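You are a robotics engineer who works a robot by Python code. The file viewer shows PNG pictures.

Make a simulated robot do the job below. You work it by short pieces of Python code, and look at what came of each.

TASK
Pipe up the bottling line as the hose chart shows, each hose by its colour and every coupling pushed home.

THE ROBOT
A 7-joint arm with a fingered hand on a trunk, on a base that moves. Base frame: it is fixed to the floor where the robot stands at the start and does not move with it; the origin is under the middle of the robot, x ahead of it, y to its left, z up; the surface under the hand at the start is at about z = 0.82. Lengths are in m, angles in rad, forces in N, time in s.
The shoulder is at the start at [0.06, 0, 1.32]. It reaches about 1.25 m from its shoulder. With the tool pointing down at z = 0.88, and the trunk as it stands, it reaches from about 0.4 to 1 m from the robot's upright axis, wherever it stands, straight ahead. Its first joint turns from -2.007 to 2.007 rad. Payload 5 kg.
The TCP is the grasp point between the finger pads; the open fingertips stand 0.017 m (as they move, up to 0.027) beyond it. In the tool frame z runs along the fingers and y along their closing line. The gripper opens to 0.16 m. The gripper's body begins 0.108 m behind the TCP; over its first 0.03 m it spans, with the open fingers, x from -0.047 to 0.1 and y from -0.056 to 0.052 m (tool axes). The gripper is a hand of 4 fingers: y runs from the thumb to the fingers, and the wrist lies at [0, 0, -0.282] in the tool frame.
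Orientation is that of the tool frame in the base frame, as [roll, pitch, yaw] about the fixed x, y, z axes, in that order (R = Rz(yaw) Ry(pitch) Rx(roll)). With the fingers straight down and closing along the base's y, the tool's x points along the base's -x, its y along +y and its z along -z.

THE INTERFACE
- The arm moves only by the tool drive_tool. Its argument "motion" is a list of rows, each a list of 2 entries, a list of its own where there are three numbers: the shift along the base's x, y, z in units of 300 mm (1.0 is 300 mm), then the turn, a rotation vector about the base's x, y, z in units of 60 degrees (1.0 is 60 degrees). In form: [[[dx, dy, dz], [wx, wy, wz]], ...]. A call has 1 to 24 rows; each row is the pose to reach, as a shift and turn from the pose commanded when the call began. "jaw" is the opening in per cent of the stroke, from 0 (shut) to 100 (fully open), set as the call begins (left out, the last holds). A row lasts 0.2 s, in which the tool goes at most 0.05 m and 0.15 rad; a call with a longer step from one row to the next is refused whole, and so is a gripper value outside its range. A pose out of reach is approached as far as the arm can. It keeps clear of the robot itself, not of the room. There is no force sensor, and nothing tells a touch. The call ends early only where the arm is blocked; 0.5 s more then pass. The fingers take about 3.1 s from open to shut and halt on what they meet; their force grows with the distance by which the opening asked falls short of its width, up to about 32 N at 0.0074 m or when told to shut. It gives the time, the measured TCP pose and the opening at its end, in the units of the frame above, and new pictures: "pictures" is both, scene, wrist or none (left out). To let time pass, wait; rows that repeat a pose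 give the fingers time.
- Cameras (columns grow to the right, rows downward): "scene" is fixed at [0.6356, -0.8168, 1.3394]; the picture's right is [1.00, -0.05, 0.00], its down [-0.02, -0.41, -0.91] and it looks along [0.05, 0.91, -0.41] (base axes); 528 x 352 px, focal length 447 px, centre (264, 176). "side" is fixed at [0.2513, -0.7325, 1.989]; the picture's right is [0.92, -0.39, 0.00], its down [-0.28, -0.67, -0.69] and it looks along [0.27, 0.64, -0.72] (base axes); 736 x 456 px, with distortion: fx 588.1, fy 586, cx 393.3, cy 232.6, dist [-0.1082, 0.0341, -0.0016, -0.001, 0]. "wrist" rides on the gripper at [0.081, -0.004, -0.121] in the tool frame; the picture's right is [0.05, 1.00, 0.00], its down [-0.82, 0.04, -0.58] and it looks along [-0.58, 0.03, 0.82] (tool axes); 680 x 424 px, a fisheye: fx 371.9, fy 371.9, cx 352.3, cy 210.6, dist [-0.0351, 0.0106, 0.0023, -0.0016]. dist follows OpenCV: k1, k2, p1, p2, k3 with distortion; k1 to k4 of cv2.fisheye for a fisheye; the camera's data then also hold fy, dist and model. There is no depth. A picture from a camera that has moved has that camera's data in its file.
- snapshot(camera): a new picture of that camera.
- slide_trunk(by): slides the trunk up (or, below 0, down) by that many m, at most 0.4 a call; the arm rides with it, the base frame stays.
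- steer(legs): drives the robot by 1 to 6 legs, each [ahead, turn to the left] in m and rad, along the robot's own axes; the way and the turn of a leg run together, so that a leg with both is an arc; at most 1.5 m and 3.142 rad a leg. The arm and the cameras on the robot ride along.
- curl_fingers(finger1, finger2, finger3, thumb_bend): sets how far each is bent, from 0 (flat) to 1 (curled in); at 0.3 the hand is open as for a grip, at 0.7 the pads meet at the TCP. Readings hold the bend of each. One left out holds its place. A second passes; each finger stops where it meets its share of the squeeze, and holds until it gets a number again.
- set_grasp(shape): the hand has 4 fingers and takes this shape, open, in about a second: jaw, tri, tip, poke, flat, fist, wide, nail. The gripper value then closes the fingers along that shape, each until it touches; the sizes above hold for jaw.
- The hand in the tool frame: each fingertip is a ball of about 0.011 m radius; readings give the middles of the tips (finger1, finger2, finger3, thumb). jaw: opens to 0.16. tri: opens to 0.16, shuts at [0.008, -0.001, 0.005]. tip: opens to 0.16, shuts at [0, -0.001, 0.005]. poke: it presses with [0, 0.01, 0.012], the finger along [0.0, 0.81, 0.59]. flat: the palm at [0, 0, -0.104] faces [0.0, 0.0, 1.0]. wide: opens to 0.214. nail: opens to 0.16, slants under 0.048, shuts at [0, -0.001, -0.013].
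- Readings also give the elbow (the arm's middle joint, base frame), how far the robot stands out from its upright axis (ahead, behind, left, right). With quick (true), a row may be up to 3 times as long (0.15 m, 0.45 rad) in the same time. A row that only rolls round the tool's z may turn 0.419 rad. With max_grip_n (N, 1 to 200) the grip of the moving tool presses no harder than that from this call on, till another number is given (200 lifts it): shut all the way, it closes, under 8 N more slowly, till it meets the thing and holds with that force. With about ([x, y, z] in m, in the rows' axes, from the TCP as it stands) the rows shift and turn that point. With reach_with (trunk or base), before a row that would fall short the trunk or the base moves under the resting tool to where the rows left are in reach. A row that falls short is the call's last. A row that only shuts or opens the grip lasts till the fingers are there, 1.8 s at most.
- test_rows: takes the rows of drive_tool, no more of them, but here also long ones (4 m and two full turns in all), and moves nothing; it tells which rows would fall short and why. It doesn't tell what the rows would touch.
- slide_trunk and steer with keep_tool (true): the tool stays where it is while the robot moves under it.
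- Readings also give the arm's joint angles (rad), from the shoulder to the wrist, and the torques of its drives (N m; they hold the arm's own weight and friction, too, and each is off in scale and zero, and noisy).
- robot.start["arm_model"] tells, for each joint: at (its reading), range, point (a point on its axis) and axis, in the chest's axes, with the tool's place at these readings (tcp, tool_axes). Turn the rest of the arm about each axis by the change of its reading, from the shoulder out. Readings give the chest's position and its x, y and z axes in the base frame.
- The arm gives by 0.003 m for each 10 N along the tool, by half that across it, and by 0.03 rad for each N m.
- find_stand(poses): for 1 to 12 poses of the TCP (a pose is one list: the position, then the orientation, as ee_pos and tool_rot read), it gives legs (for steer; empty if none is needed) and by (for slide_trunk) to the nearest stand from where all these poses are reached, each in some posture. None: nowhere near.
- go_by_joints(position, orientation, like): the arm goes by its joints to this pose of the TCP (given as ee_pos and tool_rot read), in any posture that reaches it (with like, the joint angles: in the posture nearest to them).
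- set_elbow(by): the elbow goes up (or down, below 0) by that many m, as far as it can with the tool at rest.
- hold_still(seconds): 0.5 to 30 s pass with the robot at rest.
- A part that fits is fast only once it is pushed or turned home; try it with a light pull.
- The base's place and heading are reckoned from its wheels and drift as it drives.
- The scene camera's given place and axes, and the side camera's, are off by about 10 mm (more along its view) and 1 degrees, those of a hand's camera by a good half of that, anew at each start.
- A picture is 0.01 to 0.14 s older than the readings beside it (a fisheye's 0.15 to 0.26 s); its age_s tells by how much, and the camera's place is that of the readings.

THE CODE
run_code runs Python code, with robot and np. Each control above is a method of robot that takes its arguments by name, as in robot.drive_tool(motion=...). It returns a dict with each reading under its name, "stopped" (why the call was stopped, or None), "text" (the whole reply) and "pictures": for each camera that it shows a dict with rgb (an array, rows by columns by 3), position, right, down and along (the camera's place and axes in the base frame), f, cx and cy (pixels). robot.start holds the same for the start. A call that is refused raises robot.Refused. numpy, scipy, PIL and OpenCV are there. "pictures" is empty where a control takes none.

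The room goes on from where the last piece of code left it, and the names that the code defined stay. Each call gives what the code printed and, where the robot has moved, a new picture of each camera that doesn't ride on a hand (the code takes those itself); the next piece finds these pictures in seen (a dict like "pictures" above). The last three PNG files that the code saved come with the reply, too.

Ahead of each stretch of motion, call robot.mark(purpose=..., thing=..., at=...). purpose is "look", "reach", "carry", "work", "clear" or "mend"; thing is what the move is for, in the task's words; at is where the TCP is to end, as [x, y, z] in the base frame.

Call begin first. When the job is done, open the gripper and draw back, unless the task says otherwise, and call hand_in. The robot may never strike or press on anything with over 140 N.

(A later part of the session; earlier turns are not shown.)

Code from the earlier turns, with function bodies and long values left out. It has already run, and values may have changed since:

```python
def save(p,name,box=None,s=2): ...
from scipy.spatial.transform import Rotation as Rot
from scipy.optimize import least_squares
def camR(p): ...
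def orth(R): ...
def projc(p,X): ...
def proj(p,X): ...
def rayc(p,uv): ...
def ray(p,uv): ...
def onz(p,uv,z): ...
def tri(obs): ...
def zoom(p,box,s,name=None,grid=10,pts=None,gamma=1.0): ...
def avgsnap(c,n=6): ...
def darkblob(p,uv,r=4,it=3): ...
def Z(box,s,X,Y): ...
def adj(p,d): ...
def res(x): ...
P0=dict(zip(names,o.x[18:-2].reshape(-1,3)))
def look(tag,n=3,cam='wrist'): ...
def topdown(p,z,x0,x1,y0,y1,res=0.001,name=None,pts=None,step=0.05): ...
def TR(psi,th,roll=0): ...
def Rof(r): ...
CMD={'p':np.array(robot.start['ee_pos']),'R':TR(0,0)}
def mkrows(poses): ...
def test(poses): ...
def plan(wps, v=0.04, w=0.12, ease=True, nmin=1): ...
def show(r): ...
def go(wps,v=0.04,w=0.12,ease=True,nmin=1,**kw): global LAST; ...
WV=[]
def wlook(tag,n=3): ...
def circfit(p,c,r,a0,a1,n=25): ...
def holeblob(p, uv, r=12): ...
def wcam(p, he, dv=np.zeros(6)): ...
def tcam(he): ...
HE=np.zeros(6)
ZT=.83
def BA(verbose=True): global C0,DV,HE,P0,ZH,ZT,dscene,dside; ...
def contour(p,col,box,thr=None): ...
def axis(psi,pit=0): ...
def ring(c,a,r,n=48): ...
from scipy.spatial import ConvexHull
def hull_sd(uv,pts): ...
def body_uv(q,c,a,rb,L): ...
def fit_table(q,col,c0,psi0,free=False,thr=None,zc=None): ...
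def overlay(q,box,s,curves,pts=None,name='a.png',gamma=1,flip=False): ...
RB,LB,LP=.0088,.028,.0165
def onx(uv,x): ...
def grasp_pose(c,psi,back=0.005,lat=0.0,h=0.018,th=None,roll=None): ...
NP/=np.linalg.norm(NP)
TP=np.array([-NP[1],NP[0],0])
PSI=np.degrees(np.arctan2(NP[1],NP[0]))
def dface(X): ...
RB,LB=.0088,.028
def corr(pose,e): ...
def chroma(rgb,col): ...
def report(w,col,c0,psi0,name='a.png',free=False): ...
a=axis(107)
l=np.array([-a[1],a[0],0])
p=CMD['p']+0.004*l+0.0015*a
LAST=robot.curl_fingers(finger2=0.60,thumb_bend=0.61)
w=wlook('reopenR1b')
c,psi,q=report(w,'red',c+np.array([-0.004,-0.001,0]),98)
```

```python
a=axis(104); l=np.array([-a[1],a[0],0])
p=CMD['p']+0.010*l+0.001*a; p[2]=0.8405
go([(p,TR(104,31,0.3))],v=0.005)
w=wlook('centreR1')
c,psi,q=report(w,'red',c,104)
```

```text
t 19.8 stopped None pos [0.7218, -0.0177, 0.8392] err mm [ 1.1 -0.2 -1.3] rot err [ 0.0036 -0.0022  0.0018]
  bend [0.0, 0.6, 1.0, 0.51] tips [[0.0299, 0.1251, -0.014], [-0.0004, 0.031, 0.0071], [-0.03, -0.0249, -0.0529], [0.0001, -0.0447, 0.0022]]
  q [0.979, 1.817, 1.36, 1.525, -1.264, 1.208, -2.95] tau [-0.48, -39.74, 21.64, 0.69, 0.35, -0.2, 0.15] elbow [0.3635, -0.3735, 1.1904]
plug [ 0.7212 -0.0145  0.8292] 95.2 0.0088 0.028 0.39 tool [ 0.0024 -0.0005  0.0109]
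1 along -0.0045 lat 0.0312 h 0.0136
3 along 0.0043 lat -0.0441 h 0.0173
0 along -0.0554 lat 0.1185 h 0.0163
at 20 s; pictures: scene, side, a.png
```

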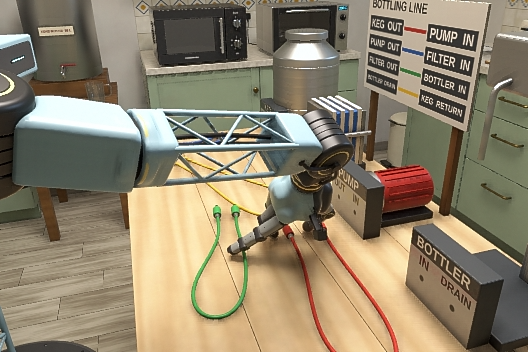

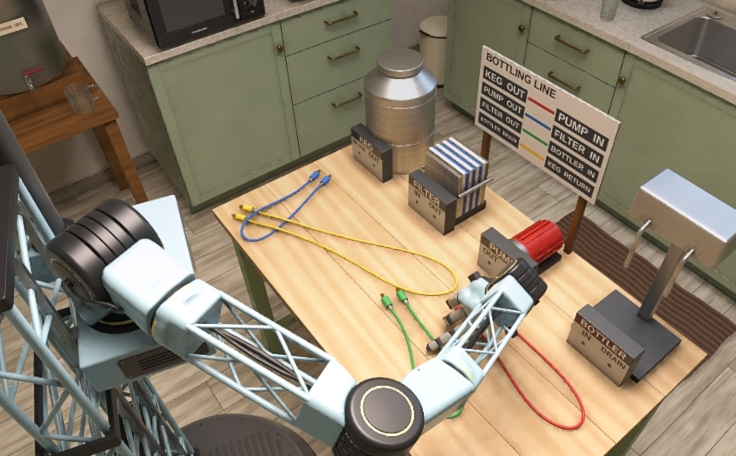

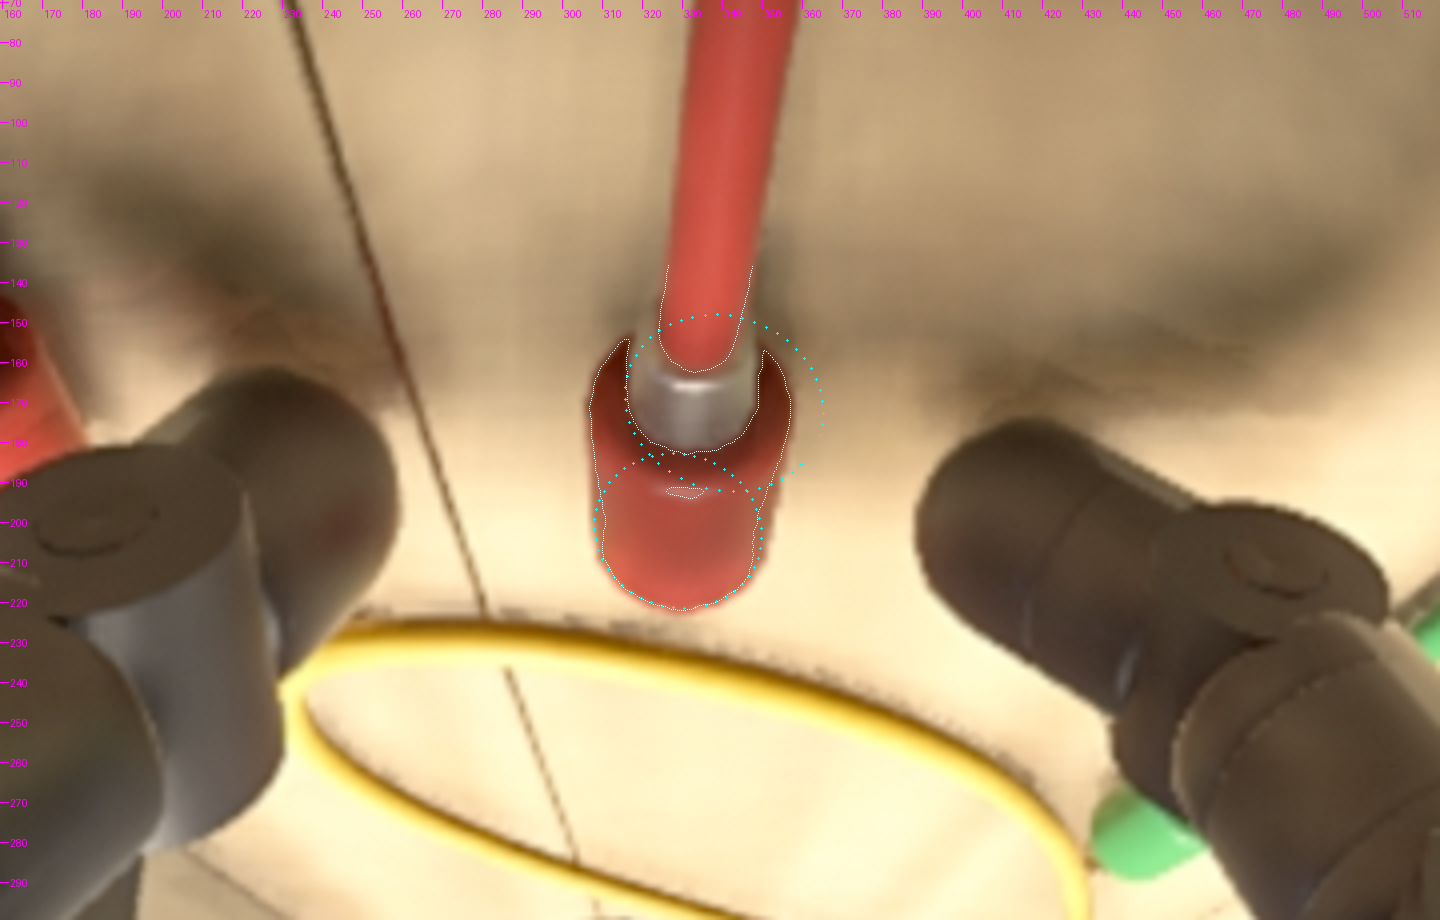

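```python
p=CMD['p']+[0,0,0.03]
r=go([(p,TR(103,31,0.5))],v=0.015,nmin=3,jaw=19)
print(r['shape'],r['grip_width'])
w=wlook('jawmode'); save(w,'a.png',s=2)
```

```text
t 21.1 stopped None pos [0.7231, -0.0188, 0.8675] err mm [ 2.4 -1.3 -3. ] rot err [ 0.0034 -0.0015  0.0078]
  bend [0.03, 0.63, 0.02, 0.62] tips [[0.0305, 0.1227, -0.0129], [0.0002, 0.0251, 0.006], [-0.0296, 0.1242, -0.0135], [-0.0003, -0.0284, 0.0041]]
  q [0.988, 1.784, 1.381, 1.559, -1.248, 1.22, -2.909] tau [-0.64, -40.0, 22.86, 0.18, 0.71, -0.06, 0.2] elbow [0.362, -0.3826, 1.2082]
tip 0.0302
at 21 s; pictures: scene, side, a.png
```

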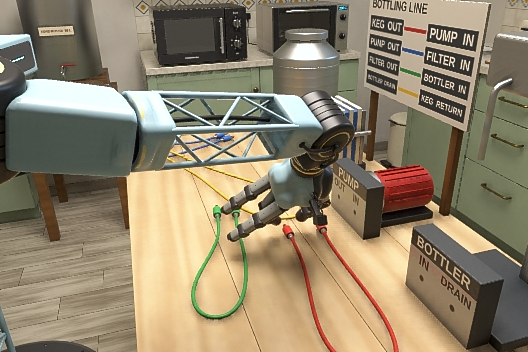

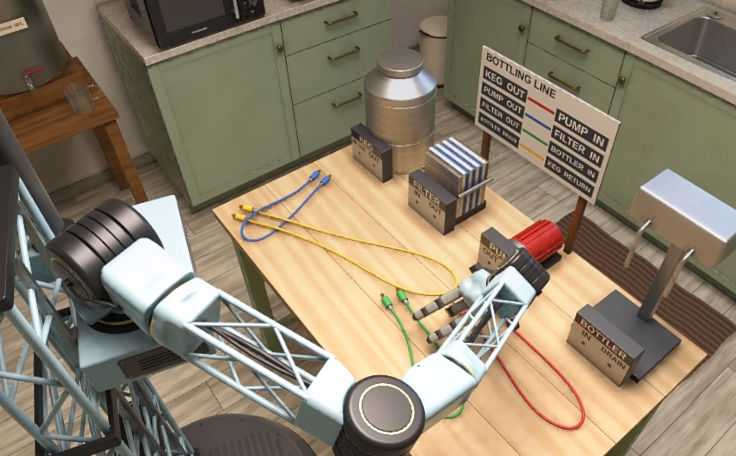

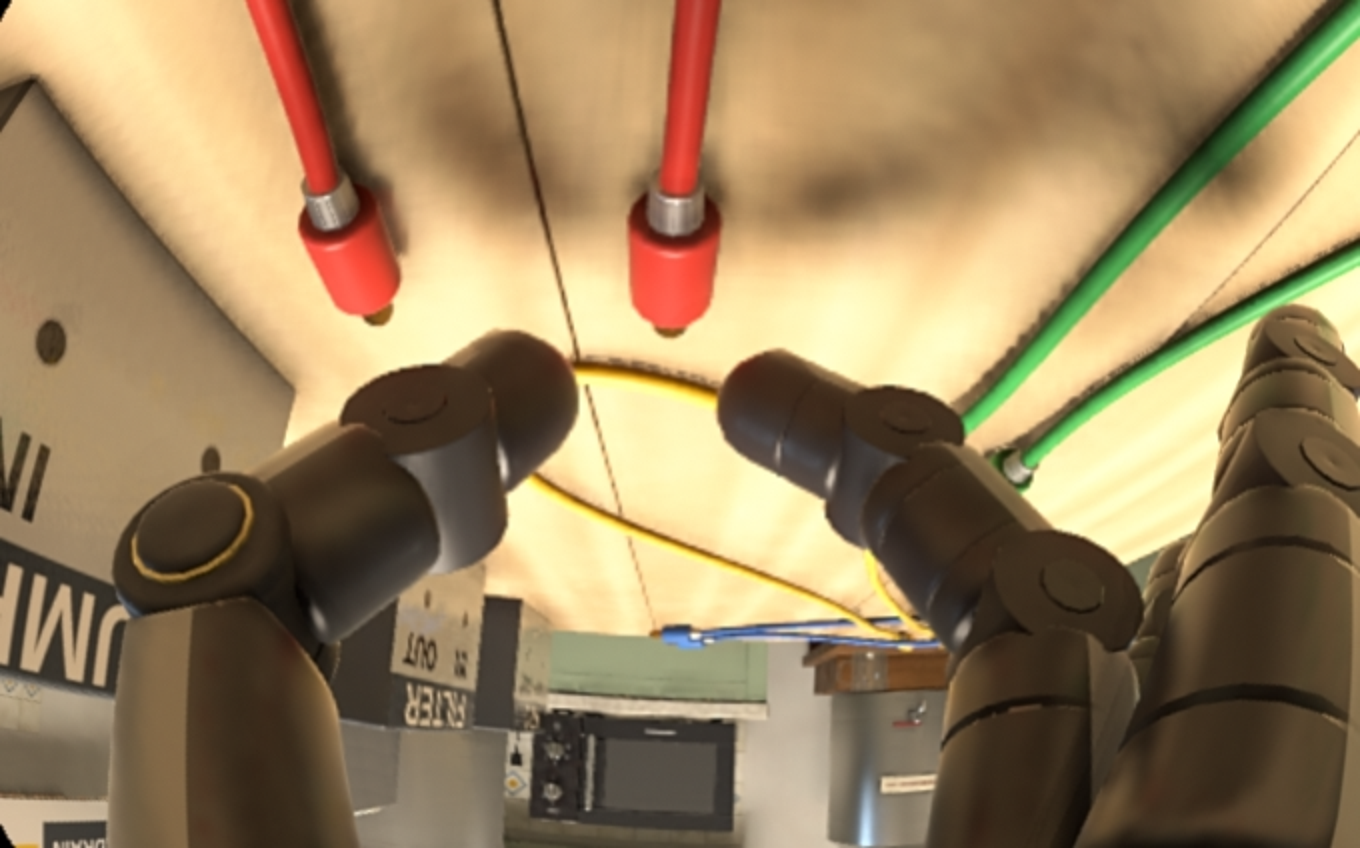

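```python
from scipy.spatial import cKDTree
def hull_samples(uv,n=120):
    h=uv[ConvexHull(uv).vertices]; h=np.vstack([h,h[:1]]); s=np.r_[0,np.cumsum(np.linalg.norm(np.diff(h,axis=0),axis=1))]
    t=np.linspace(0,s[-1],n,endpoint=False); return np.stack([np.interp(t,s,h[:,0]),np.interp(t,s,h[:,1])],1)
def fit_table(q,col,c0,psi0,free=False,thr=None,zc=None,span=0.005):
    def mod(x):
        rb,L=(x[3],x[4]) if free else (RB,LB)
        return np.array([x[0],x[1],(zc or ZT+.009)]),axis(x[2]),rb,L
    uv=body_uv(q,*mod([c0[0],c0[1],psi0,RB,LB])); m=np.ptp(uv,axis=0).min()*(.4+span/.018); pts=contour(q,col,np.r_[uv.min(0)-m,uv.max(0)+m],thr); T=cKDTree(pts)
    def score(x): return np.minimum(T.query(hull_samples(body_uv(q,*mod(x))))[0],2.5).mean()
    g=np.arange(-span,span+1e-6,.0025)
    cand=sorted([[c0[0]+dx,c0[1]+dy,psi0+dp,RB,LB] for dx in g for dy in g for dp in(-8,0,8)],key=score)[:8]; out=[]
    for x in cand:
        for gate,fs in((5,2),(3,1),(2,.5)):
            k=np.abs(hull_sd(body_uv(q,*mod(x)),pts))<gate
            if k.sum()<10: break
            o=least_squares(lambda x:hull_sd(body_uv(q,*mod(x)),pts[k]),x,loss='cauchy',f_scale=fs,x_scale=[.001,.001,1,.001,.001],max_nfev=15); x=o.x
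        out.append((score(x),list(x)))
    sc_,x=min(out); return mod(x)+(x[2],sc_,pts)
w=wlook('jawmode2')
c,psi,q=report(w,'red',np.array([0.7205,-0.0145,0.829]),101)
print(q['tcp']-CMD['p'])
```

```text
plug [ 0.723  -0.0145  0.8294] 102.2 0.0088 0.028 0.82 tool [ 0.0162 -0.0017  0.0354]
1 along -0.002 lat 0.0266 h 0.0426
3 along -0.0014 lat -0.027 h 0.0442
0 along -0.0398 lat 0.1234 h 0.0438
[ 0.0019 -0.0015 -0.0024]
at 21 s; pictures: a.png
```

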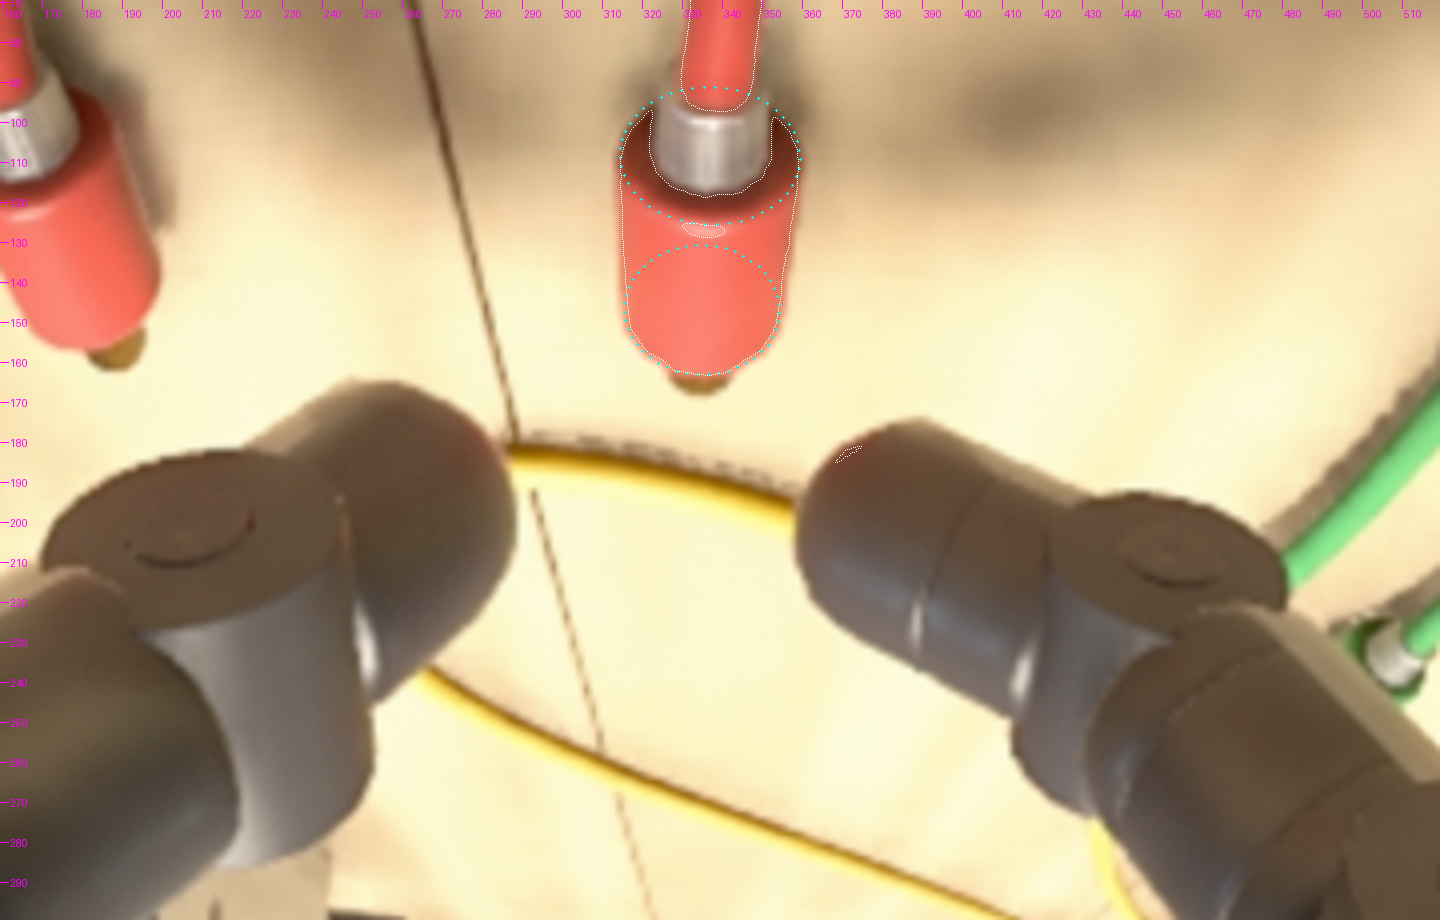

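```python
robot.mark(purpose='reach',thing='red hose coupling',at=[0.722,-0.02,0.84])
a=axis(102.5); l=np.array([-a[1],a[0],0])
p=CMD['p']-0.0025*a+0.0003*l; p[2]=0.8406
go([(p,TR(102.5,31,0.8))],v=0.012)
def grip(jaw,**kw):
    global LAST
    LAST=robot.drive_tool(motion=[[[0,0,0],[0,0,0]]],jaw=jaw,**kw); show(LAST); print('  width',LAST['grip_width']); return LAST
w=wlook('downR1'); c,psi,q=report(w,'red',c,102,'b.png')
grip(0)
w=wlook('gripR1c'); zoom(w,(160,70,520,300),4,'a.png',gamma=.7)
```

```text
t 22.3 stopped None pos [0.7217, -0.0205, 0.8399] err mm [ 0.8 -0.5 -0.7] rot err [-0.0006  0.0028  0.0007]
  bend [0.02, 0.63, 0.02, 0.62] tips [[0.0298, 0.1227, -0.0144], [-0.0002, 0.0258, 0.0065], [-0.0303, 0.1236, -0.0147], [-0.0003, -0.0284, 0.0041]]
  q [0.983, 1.815, 1.356, 1.525, -1.265, 1.203, -2.922] tau [0.19, -39.11, 19.44, 0.71, 0.23, 0.23, 0.31] elbow [0.3636, -0.3764, 1.1924]
plug [ 0.7234 -0.0185  0.8294] 102.0 0.0088 0.028 1.12 tool [ 0.0041 -0.0025  0.0096]
1 along 0.0019 lat 0.0283 h 0.0143
3 along 0.0012 lat -0.026 h 0.0156
0 along -0.0354 lat 0.1248 h 0.0182
t 24.0 stopped None pos [0.7221, -0.0205, 0.8394] err mm [ 1.2 -0.5 -1.2] rot err [ 0.0021 -0.0002  0.0007]
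  bend [0.11, 0.69, 0.11, 0.66] tips [[0.03, 0.1136, -0.0067], [-0.0006, 0.0124, 0.0053], [-0.0306, 0.1135, -0.0061], [-0.0006, -0.0191, 0.0032]]
  q [0.983, 1.815, 1.356, 1.525, -1.265, 1.201, -2.923] tau [-0.06, -38.52, 20.54, 0.87, 0.48, 0.11, 0.21] elbow [0.3624, -0.3776, 1.1924]
  width 0.0129
at 24 s; pictures: scene, side, b.png, a.png
```

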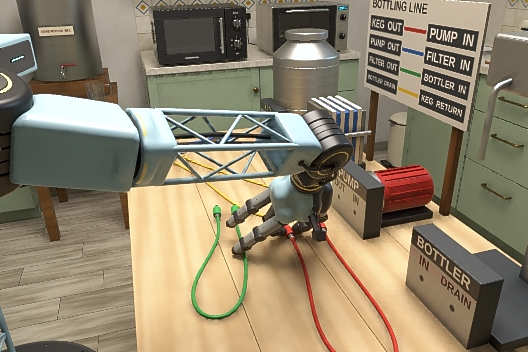

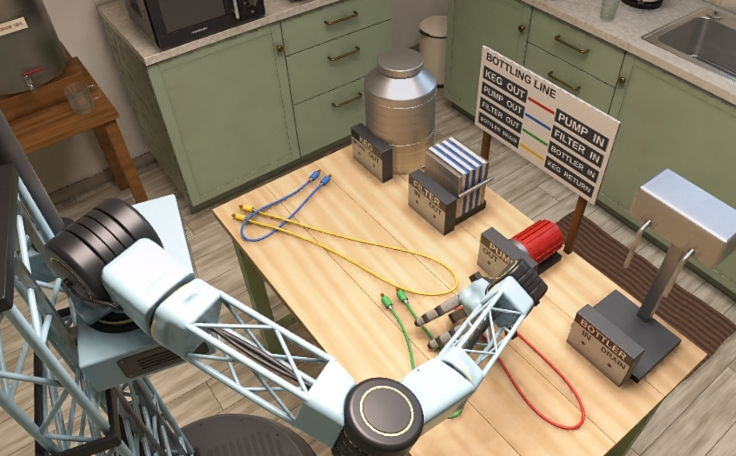

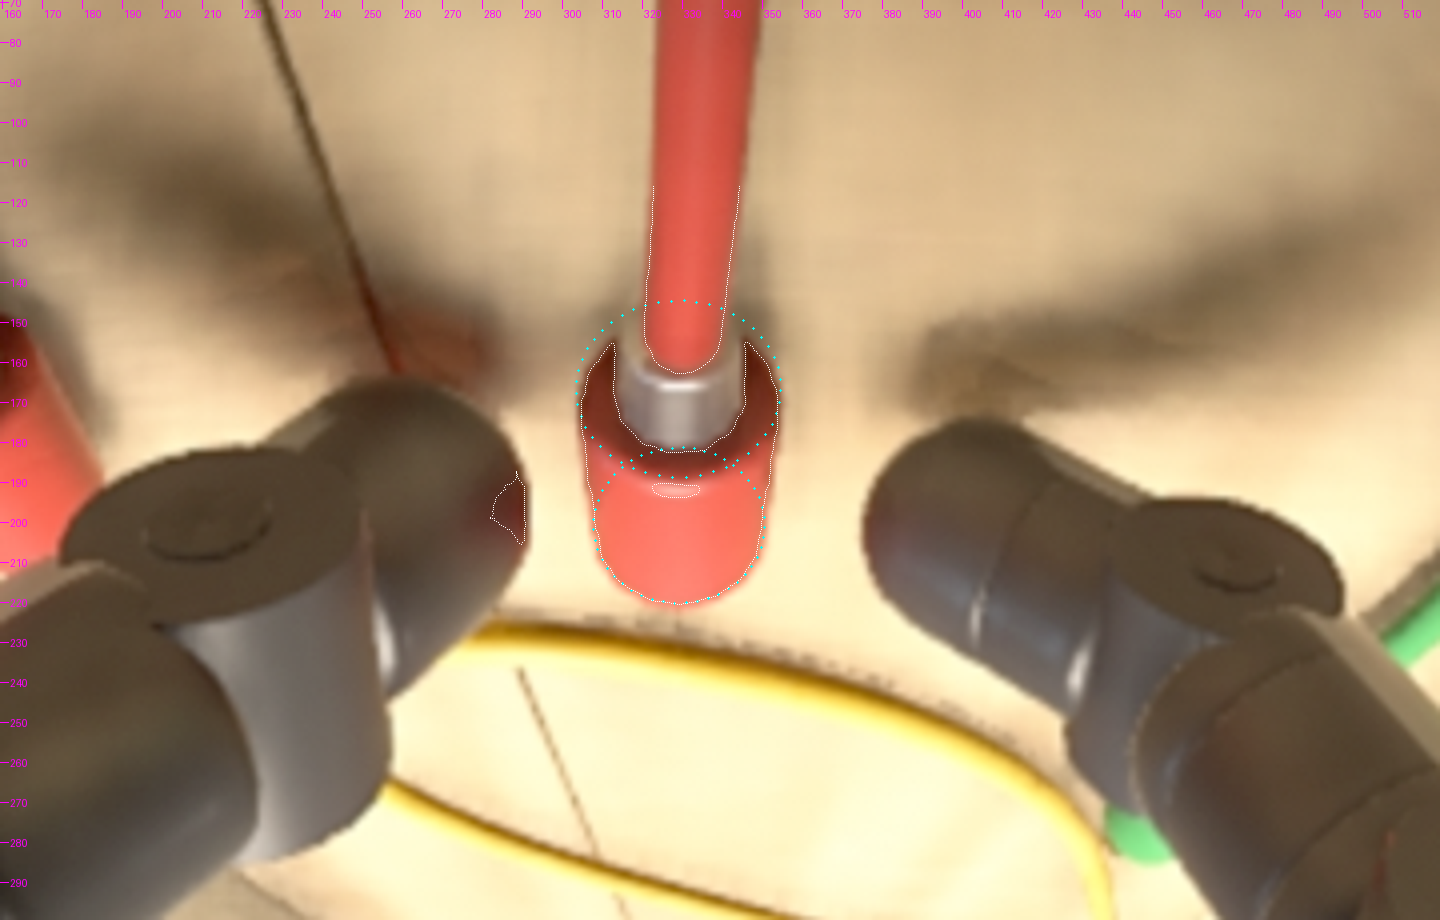

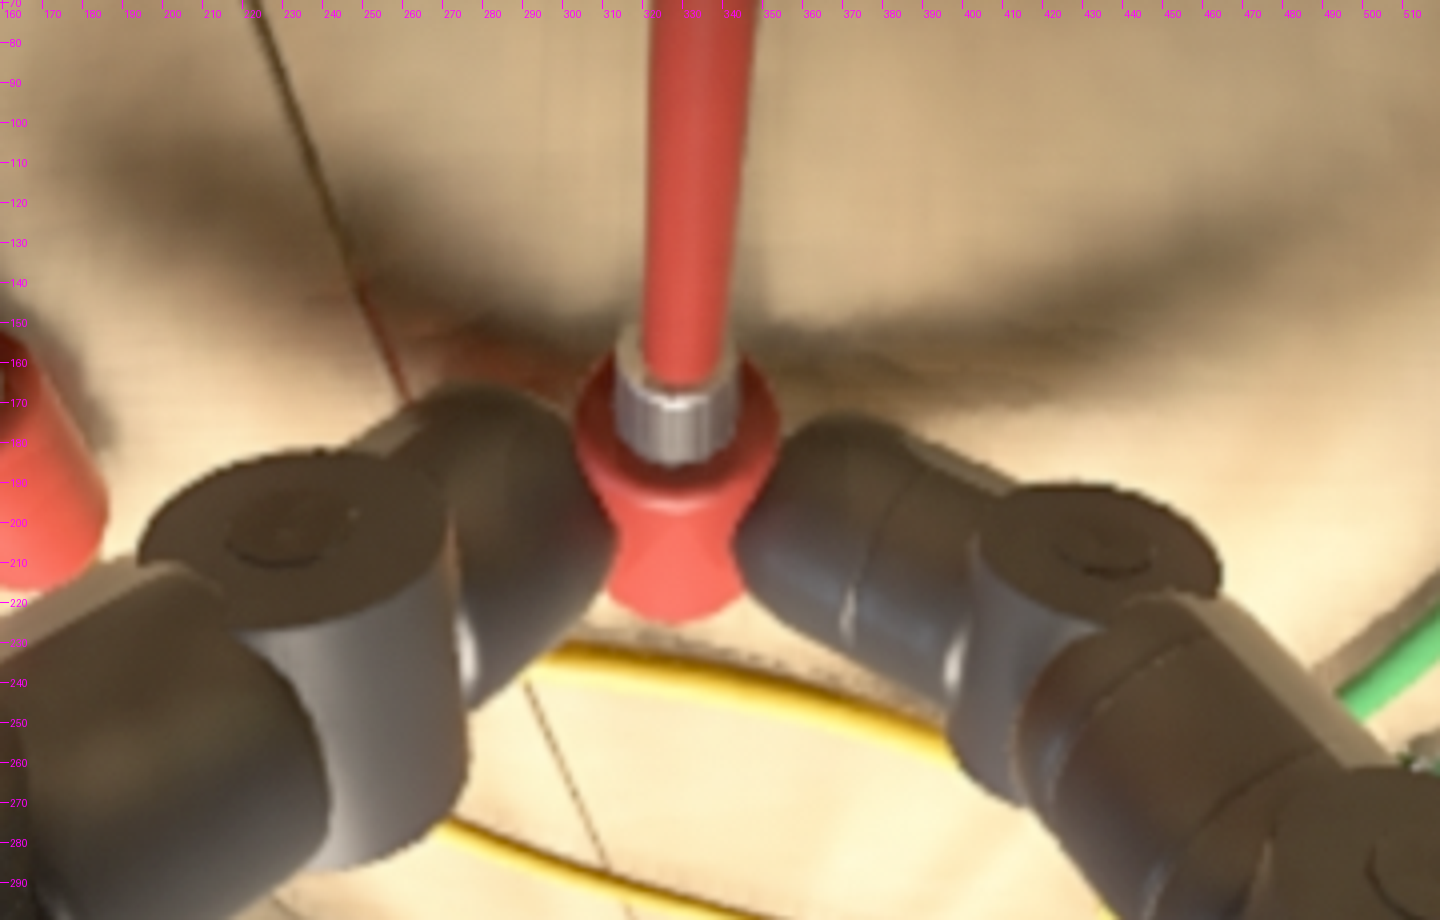

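```python
GR=dict(R=Rof(LAST),psi=102.0)
robot.mark(purpose='carry',thing='red hose coupling to KEG OUT',at=[0.703,0.54,0.873])
go([(CMD['p']+[0,0.002,0.02],TR(102.5,31,2)),(CMD['p']+[-0.006,0.03,0.05],TR(98,31,5))],v=0.015)
print(LAST['grip_width'])
w=wlook('liftR1'); zoom(w,(160,70,520,300),4,'a.png',gamma=.7)
zoom(look('s',cam='scene'),(200,140,360,280),7,'b.png',gamma=.8)
```

```text
t 25.7 stopped None pos [0.7159, 0.0104, 0.8889] err mm [ 1.   0.4 -1.7] rot err [-0.0001  0.0033  0.0045]
  bend [0.27, 0.69, 0.27, 0.66] tips [[0.0305, 0.0945, 0.0049], [-0.0004, 0.0132, 0.0058], [-0.0298, 0.0937, 0.005], [-0.0005, -0.0204, 0.0025]]
  q [0.96, 1.759, 1.382, 1.588, -1.223, 1.223, -2.742] tau [1.35, -39.68, 23.92, 0.17, 0.86, -0.18, 0.32] elbow [0.3765, -0.3763, 1.2191]
0.013
at 26 s; pictures: scene, side, a.png, b.png
```

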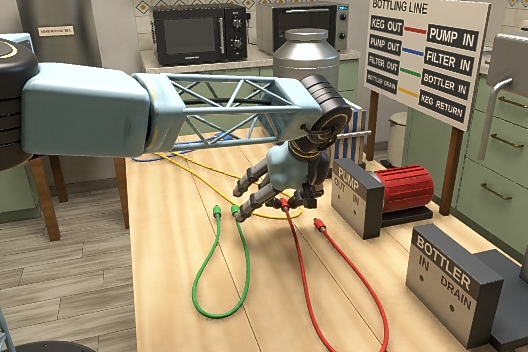

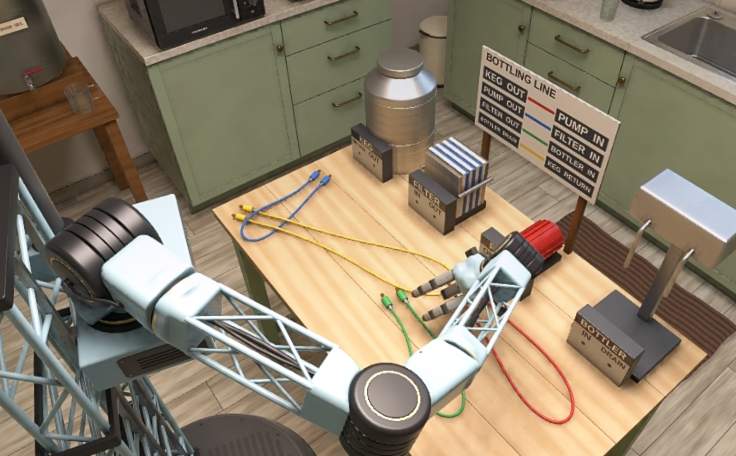

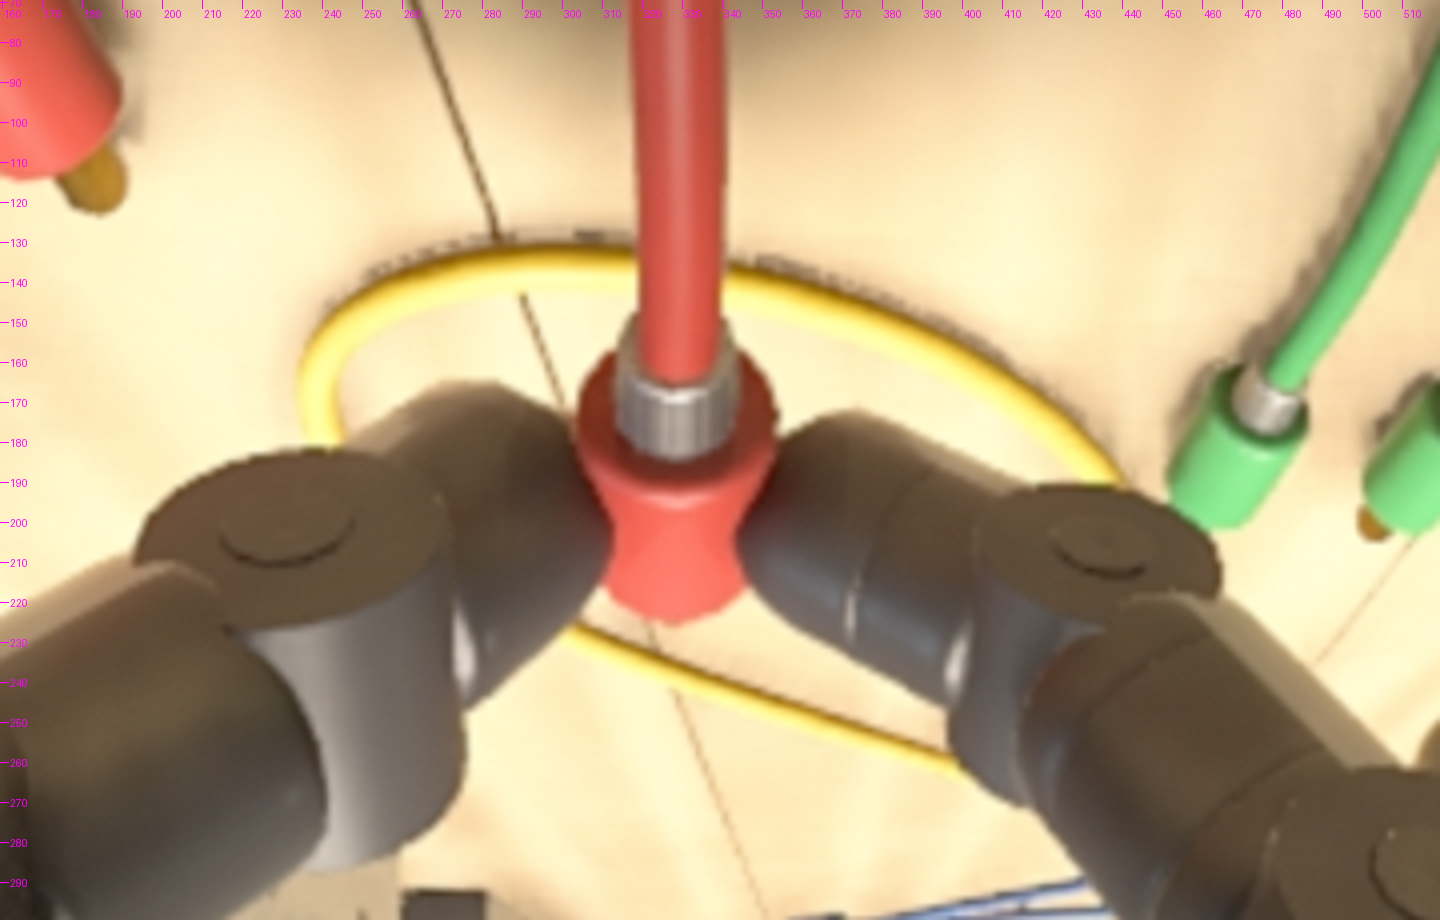

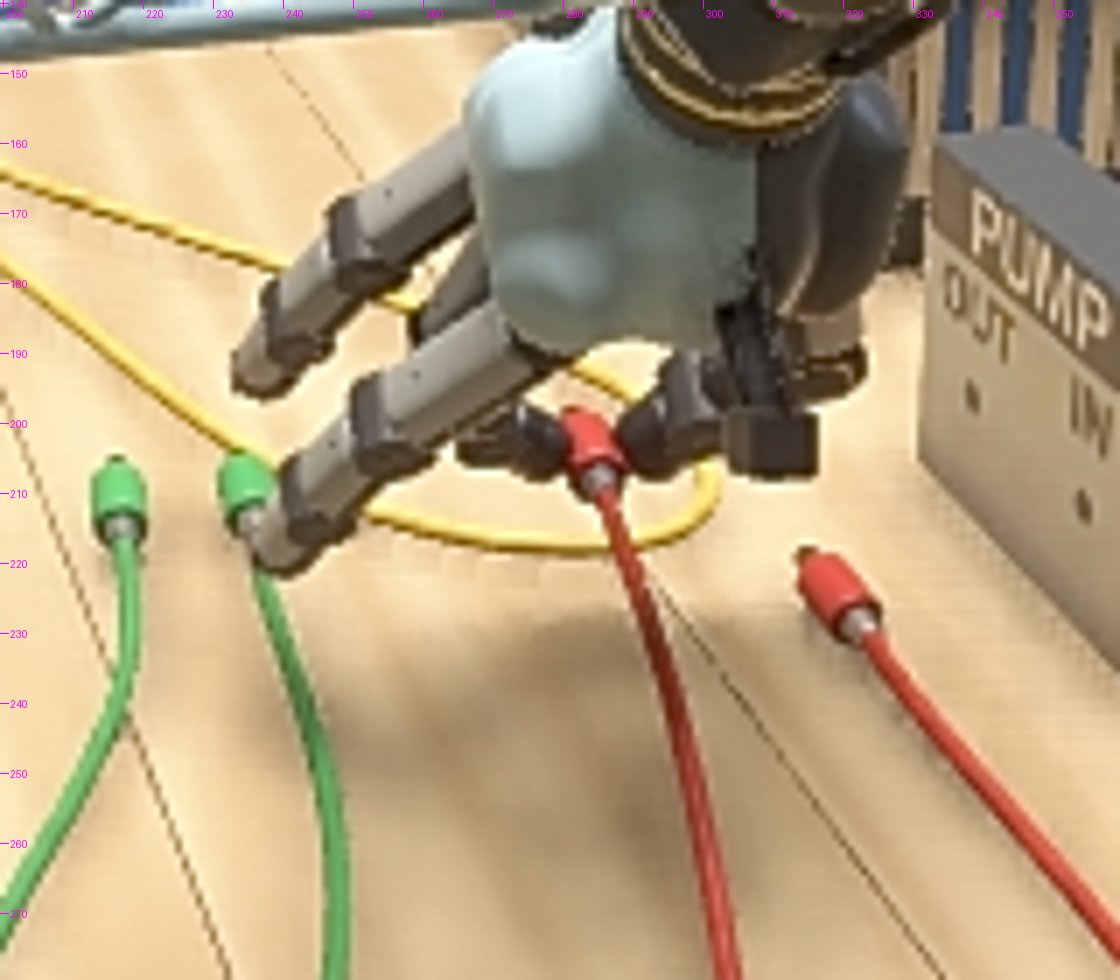

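```python
def tool_axis(yaw,pit):  # plug axis in the tool frame; yaw, pit relative to a level plug in a hand tilted by 31 degrees
    return TR(0,31).T@axis(yaw,pit)
def fit_hand(w,col,x0=None,name='a.png',thr=None,show_=True,hprior=(-0.0100,0.0007)):
    q=tcam(HE); q['rgb']=w['rgb']; Rl=TR(0,31)
    def mod(x): return Rl.T@np.array(x[:3]),tool_axis(x[3],x[4]),RB,LB
    x0=np.array(x0 if x0 is not None else [0.005,-0.002,-0.010,0,0])
    uv=body_uv(q,*mod(x0)); pts=contour(q,col,np.r_[uv.min(0)-22,uv.max(0)+22],thr)
    # drop edge points that border on the dark fingers
    T=cKDTree(pts)
    def score(x): return np.minimum(T.query(hull_samples(body_uv(q,*mod(x))))[0],2.5).mean()
    cand=sorted([x0+[dx,dy,0,a,b] for dx in(-.004,-.002,0,.002,.004) for dy in(-.003,-.0015,0,.0015,.003) for a in(-5,0,5) for b in(-5,0,5)],key=score)[:8]; out=[]
    for x in cand:
        for gate,fs in((4,1.5),(2.5,.8),(1.8,.5)):
            k=np.abs(hull_sd(body_uv(q,*mod(x)),pts))<gate
            o=least_squares(lambda x:np.r_[hull_sd(body_uv(q,*mod(x)),pts[k]),[(x[2]-hprior[0])/hprior[1]*.3]*8],x,loss='cauchy',f_scale=fs,x_scale=[.001,.001,.001,1,1],max_nfev=15); x=o.x
        out.append((score(x),list(x)))
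    s_,x=min(out); c,a,_,_=mod(x); tip=c+a*(LB/2+LP)
    print('in hand: fwd,left,up mm',np.round(np.array(x[:3])*1000,1),'yaw %.1f pitch %.1f score %.2f'%(x[3],x[4],s_),'tip',np.round(Rl@tip*1000,1))
    if show_: overlay(q,(250,120,410,270),8,[body_uv(q,c,a,RB,LB),proj(q,np.array([tip,c-a*(LB/2+.011)]))],pts,name,gamma=.8)
    return np.array(x),c,a
xg,ct,at=fit_hand(WV[-2],'red',name='b.png')
xg,ct,at=fit_hand(WV[-1],'red',name='c.png')
def align(ct,at,hole,gap,roll,dl=0,dz=0,dpsi=0,dpit=0):
    # tool pose that puts the pin's tip 'gap' before the hole, plug square to the panel
    Rn=TR(PSI,31,roll); n=axis(PSI+dpsi,dpit); a=Rn@at; v=np.cross(a,n)
    R=Rot.from_rotvec(v/max(np.linalg.norm(v),1e-9)*np.arcsin(np.linalg.norm(v))).as_matrix()@Rn
    tip=ct+at*(LB/2+LP); return hole-NP*gap+TP*dl+np.array([0,0,dz])-R@tip,R
H=[n for n in P0 if n.split('_')[-1] in('in','out','drain','ret')]
k=np.polyfit([P0[n][1] for n in H],[P0[n][0] for n in H],1); NP=np.array([1,-k[0],0]); NP/=np.linalg.norm(NP); TP=np.array([-NP[1],NP[0],0]); PSI=np.degrees(np.arctan2(NP[1],NP[0])); print(PSI)
pre=align(ct,at,P0['keg_out'],0.045,28,dz=0.004); print(pre[0])
wp=[((0.675,0.22,0.915),TR(65,31,12)),((0.635,0.44,0.90),TR(28,31,24)),pre]
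print(test(wp))
```

```text
in hand: fwd,left,up mm [ 2.4 -2.7 -8.1] yaw -0.9 pitch -4.1 score 1.06 tip [ 32.8  -3.1 -10.3]
in hand: fwd,left,up mm [ 5.7 -2.9 -9.7] yaw -1.2 pitch -3.0 score 1.12 tip [ 36.1  -3.5 -11.3]
14.707282780236206
[0.6407 0.5268 0.8786]
every row is in reach
fingertips at the last pose, as now bent (base frame): [[0.595, 0.61, 0.903], [0.641, 0.541, 0.879], [0.646, 0.608, 0.933], [0.647, 0.511, 0.866]]
at 26 s; pictures: scene, side, b.png, c.png
```

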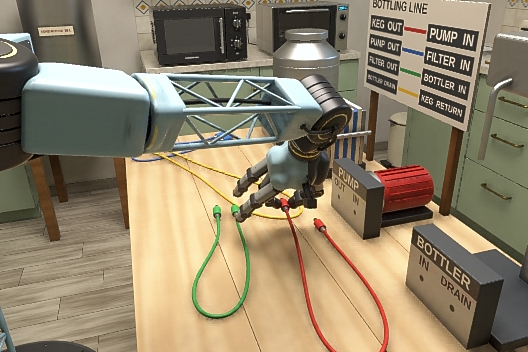

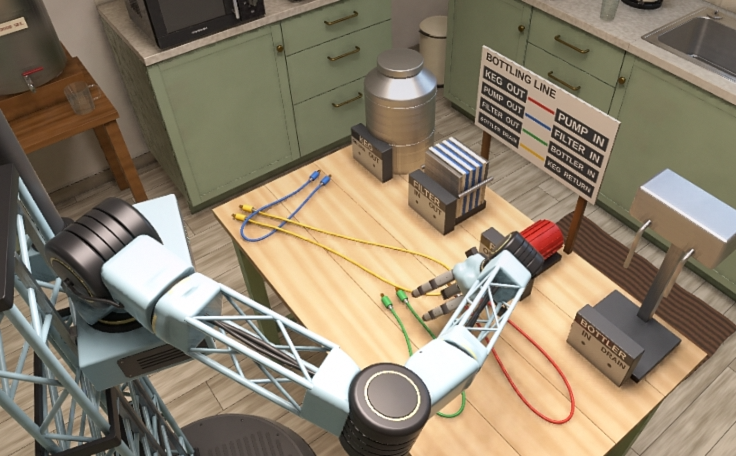

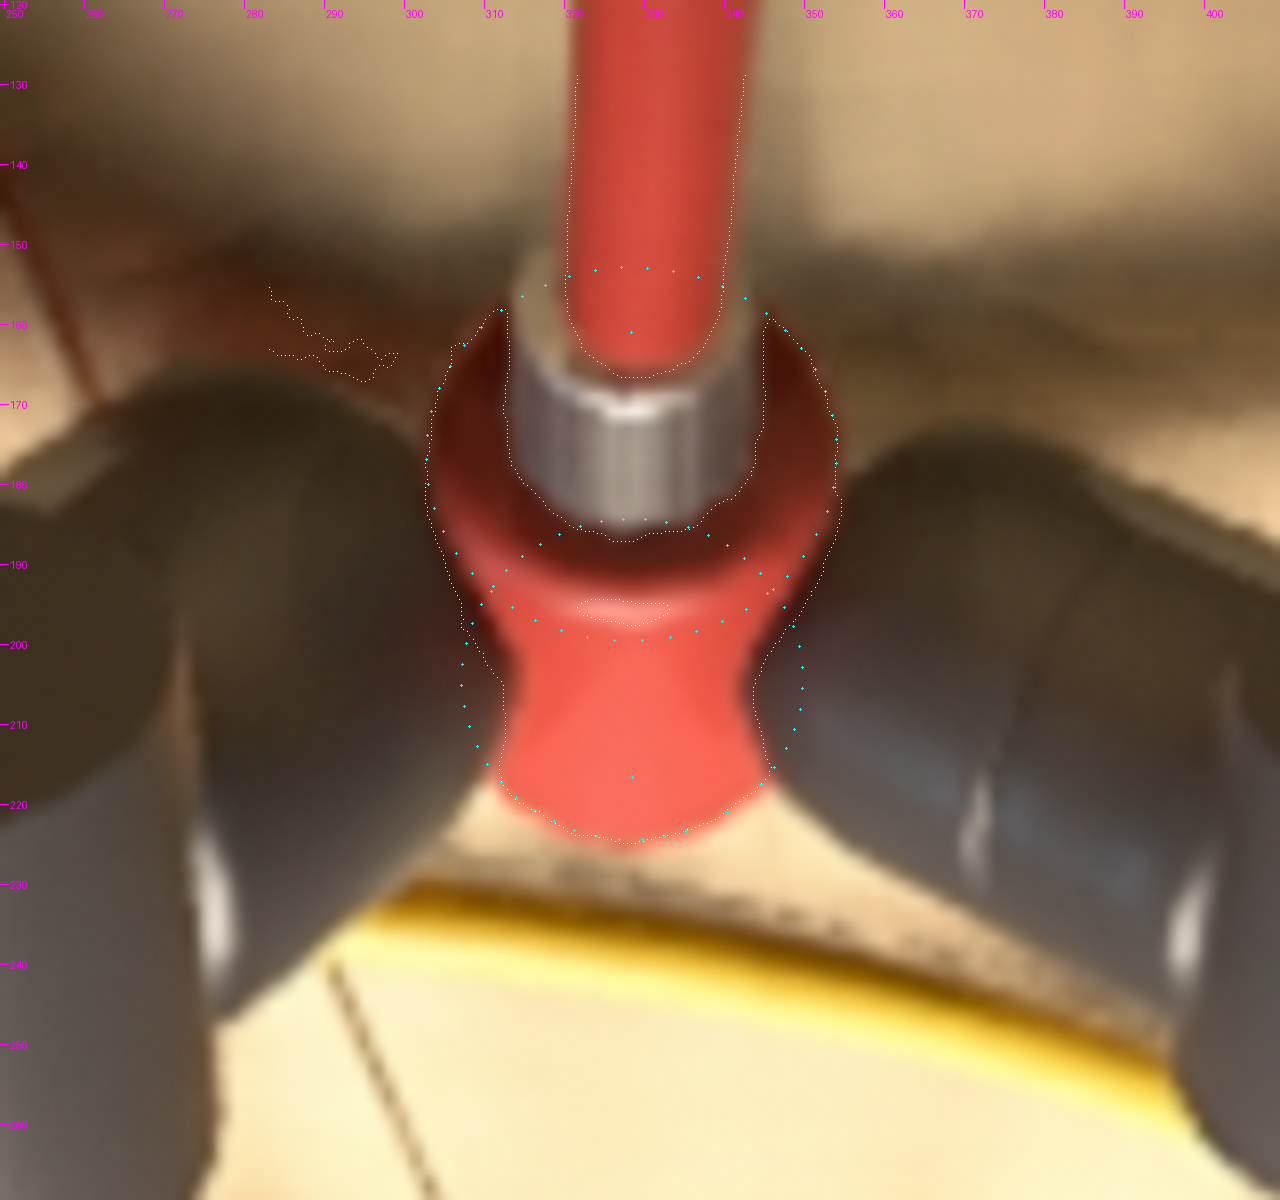

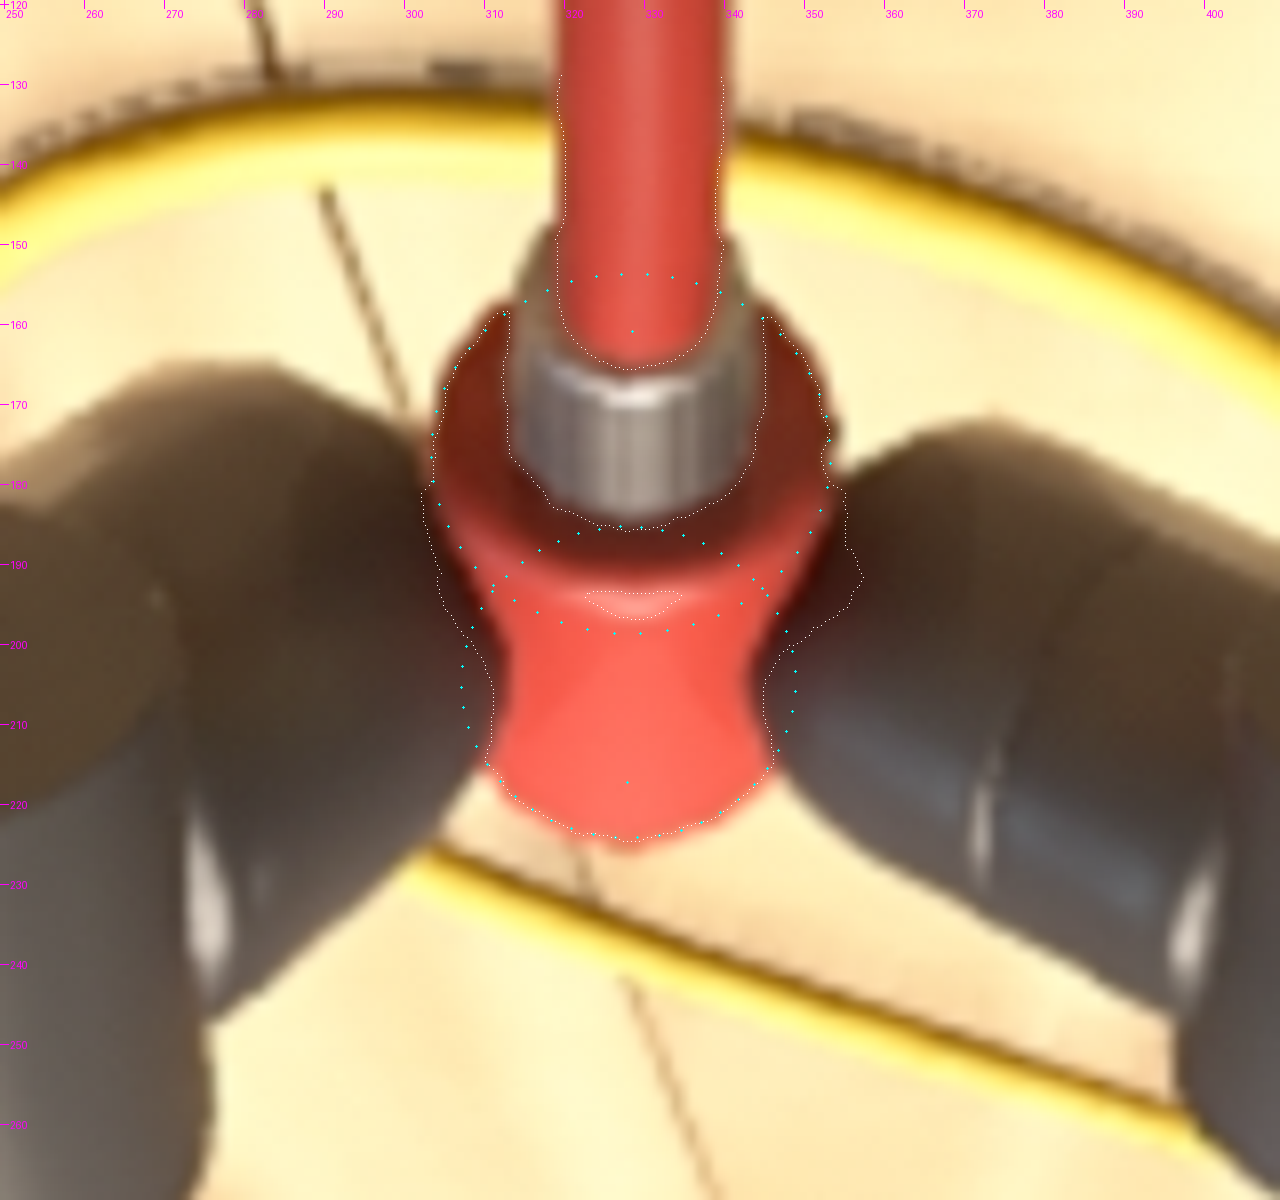

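```python
Rl=TR(0,31)
ct=Rl.T@np.array([0.006,-0.0028,-0.010]); at=tool_axis(-1,1)
pre=align(ct,at,P0['keg_out'],0.045,28,dz=0.0)
wp=[((0.675,0.22,0.915),TR(65,31,12)),((0.635,0.44,0.90),TR(28,31,24)),pre]
go(wp,v=0.035,w=0.1,jaw=4)
print(LAST['grip_width'])
w=wlook('preKegOut'); save(w,'a.png',s=2)
zoom(look('s',cam='scene'),(170,60,330,180),8,'b.png',gamma=.8)
```

```text
t 29.6 stopped None pos [0.642, 0.5261, 0.8724] err mm [ 0.8 -0.3 -2.8] rot err [-0.0032  0.0051 -0.0013]
  bend [0.02, 0.69, 0.03, 0.68] tips [[0.0304, 0.1253, -0.015], [-0.0004, 0.0132, 0.0058], [-0.0296, 0.1217, -0.0123], [0.0, -0.0165, 0.0043]]
  q [0.262, 1.906, 1.368, 1.84, -2.468, 0.96, 0.11] tau [-0.41, -34.91, 23.59, 3.2, -0.71, -1.1, 0.32] elbow [0.5205, -0.0844, 1.1484]
0.0066
at 30 s; pictures: scene, side, a.png, b.png
```

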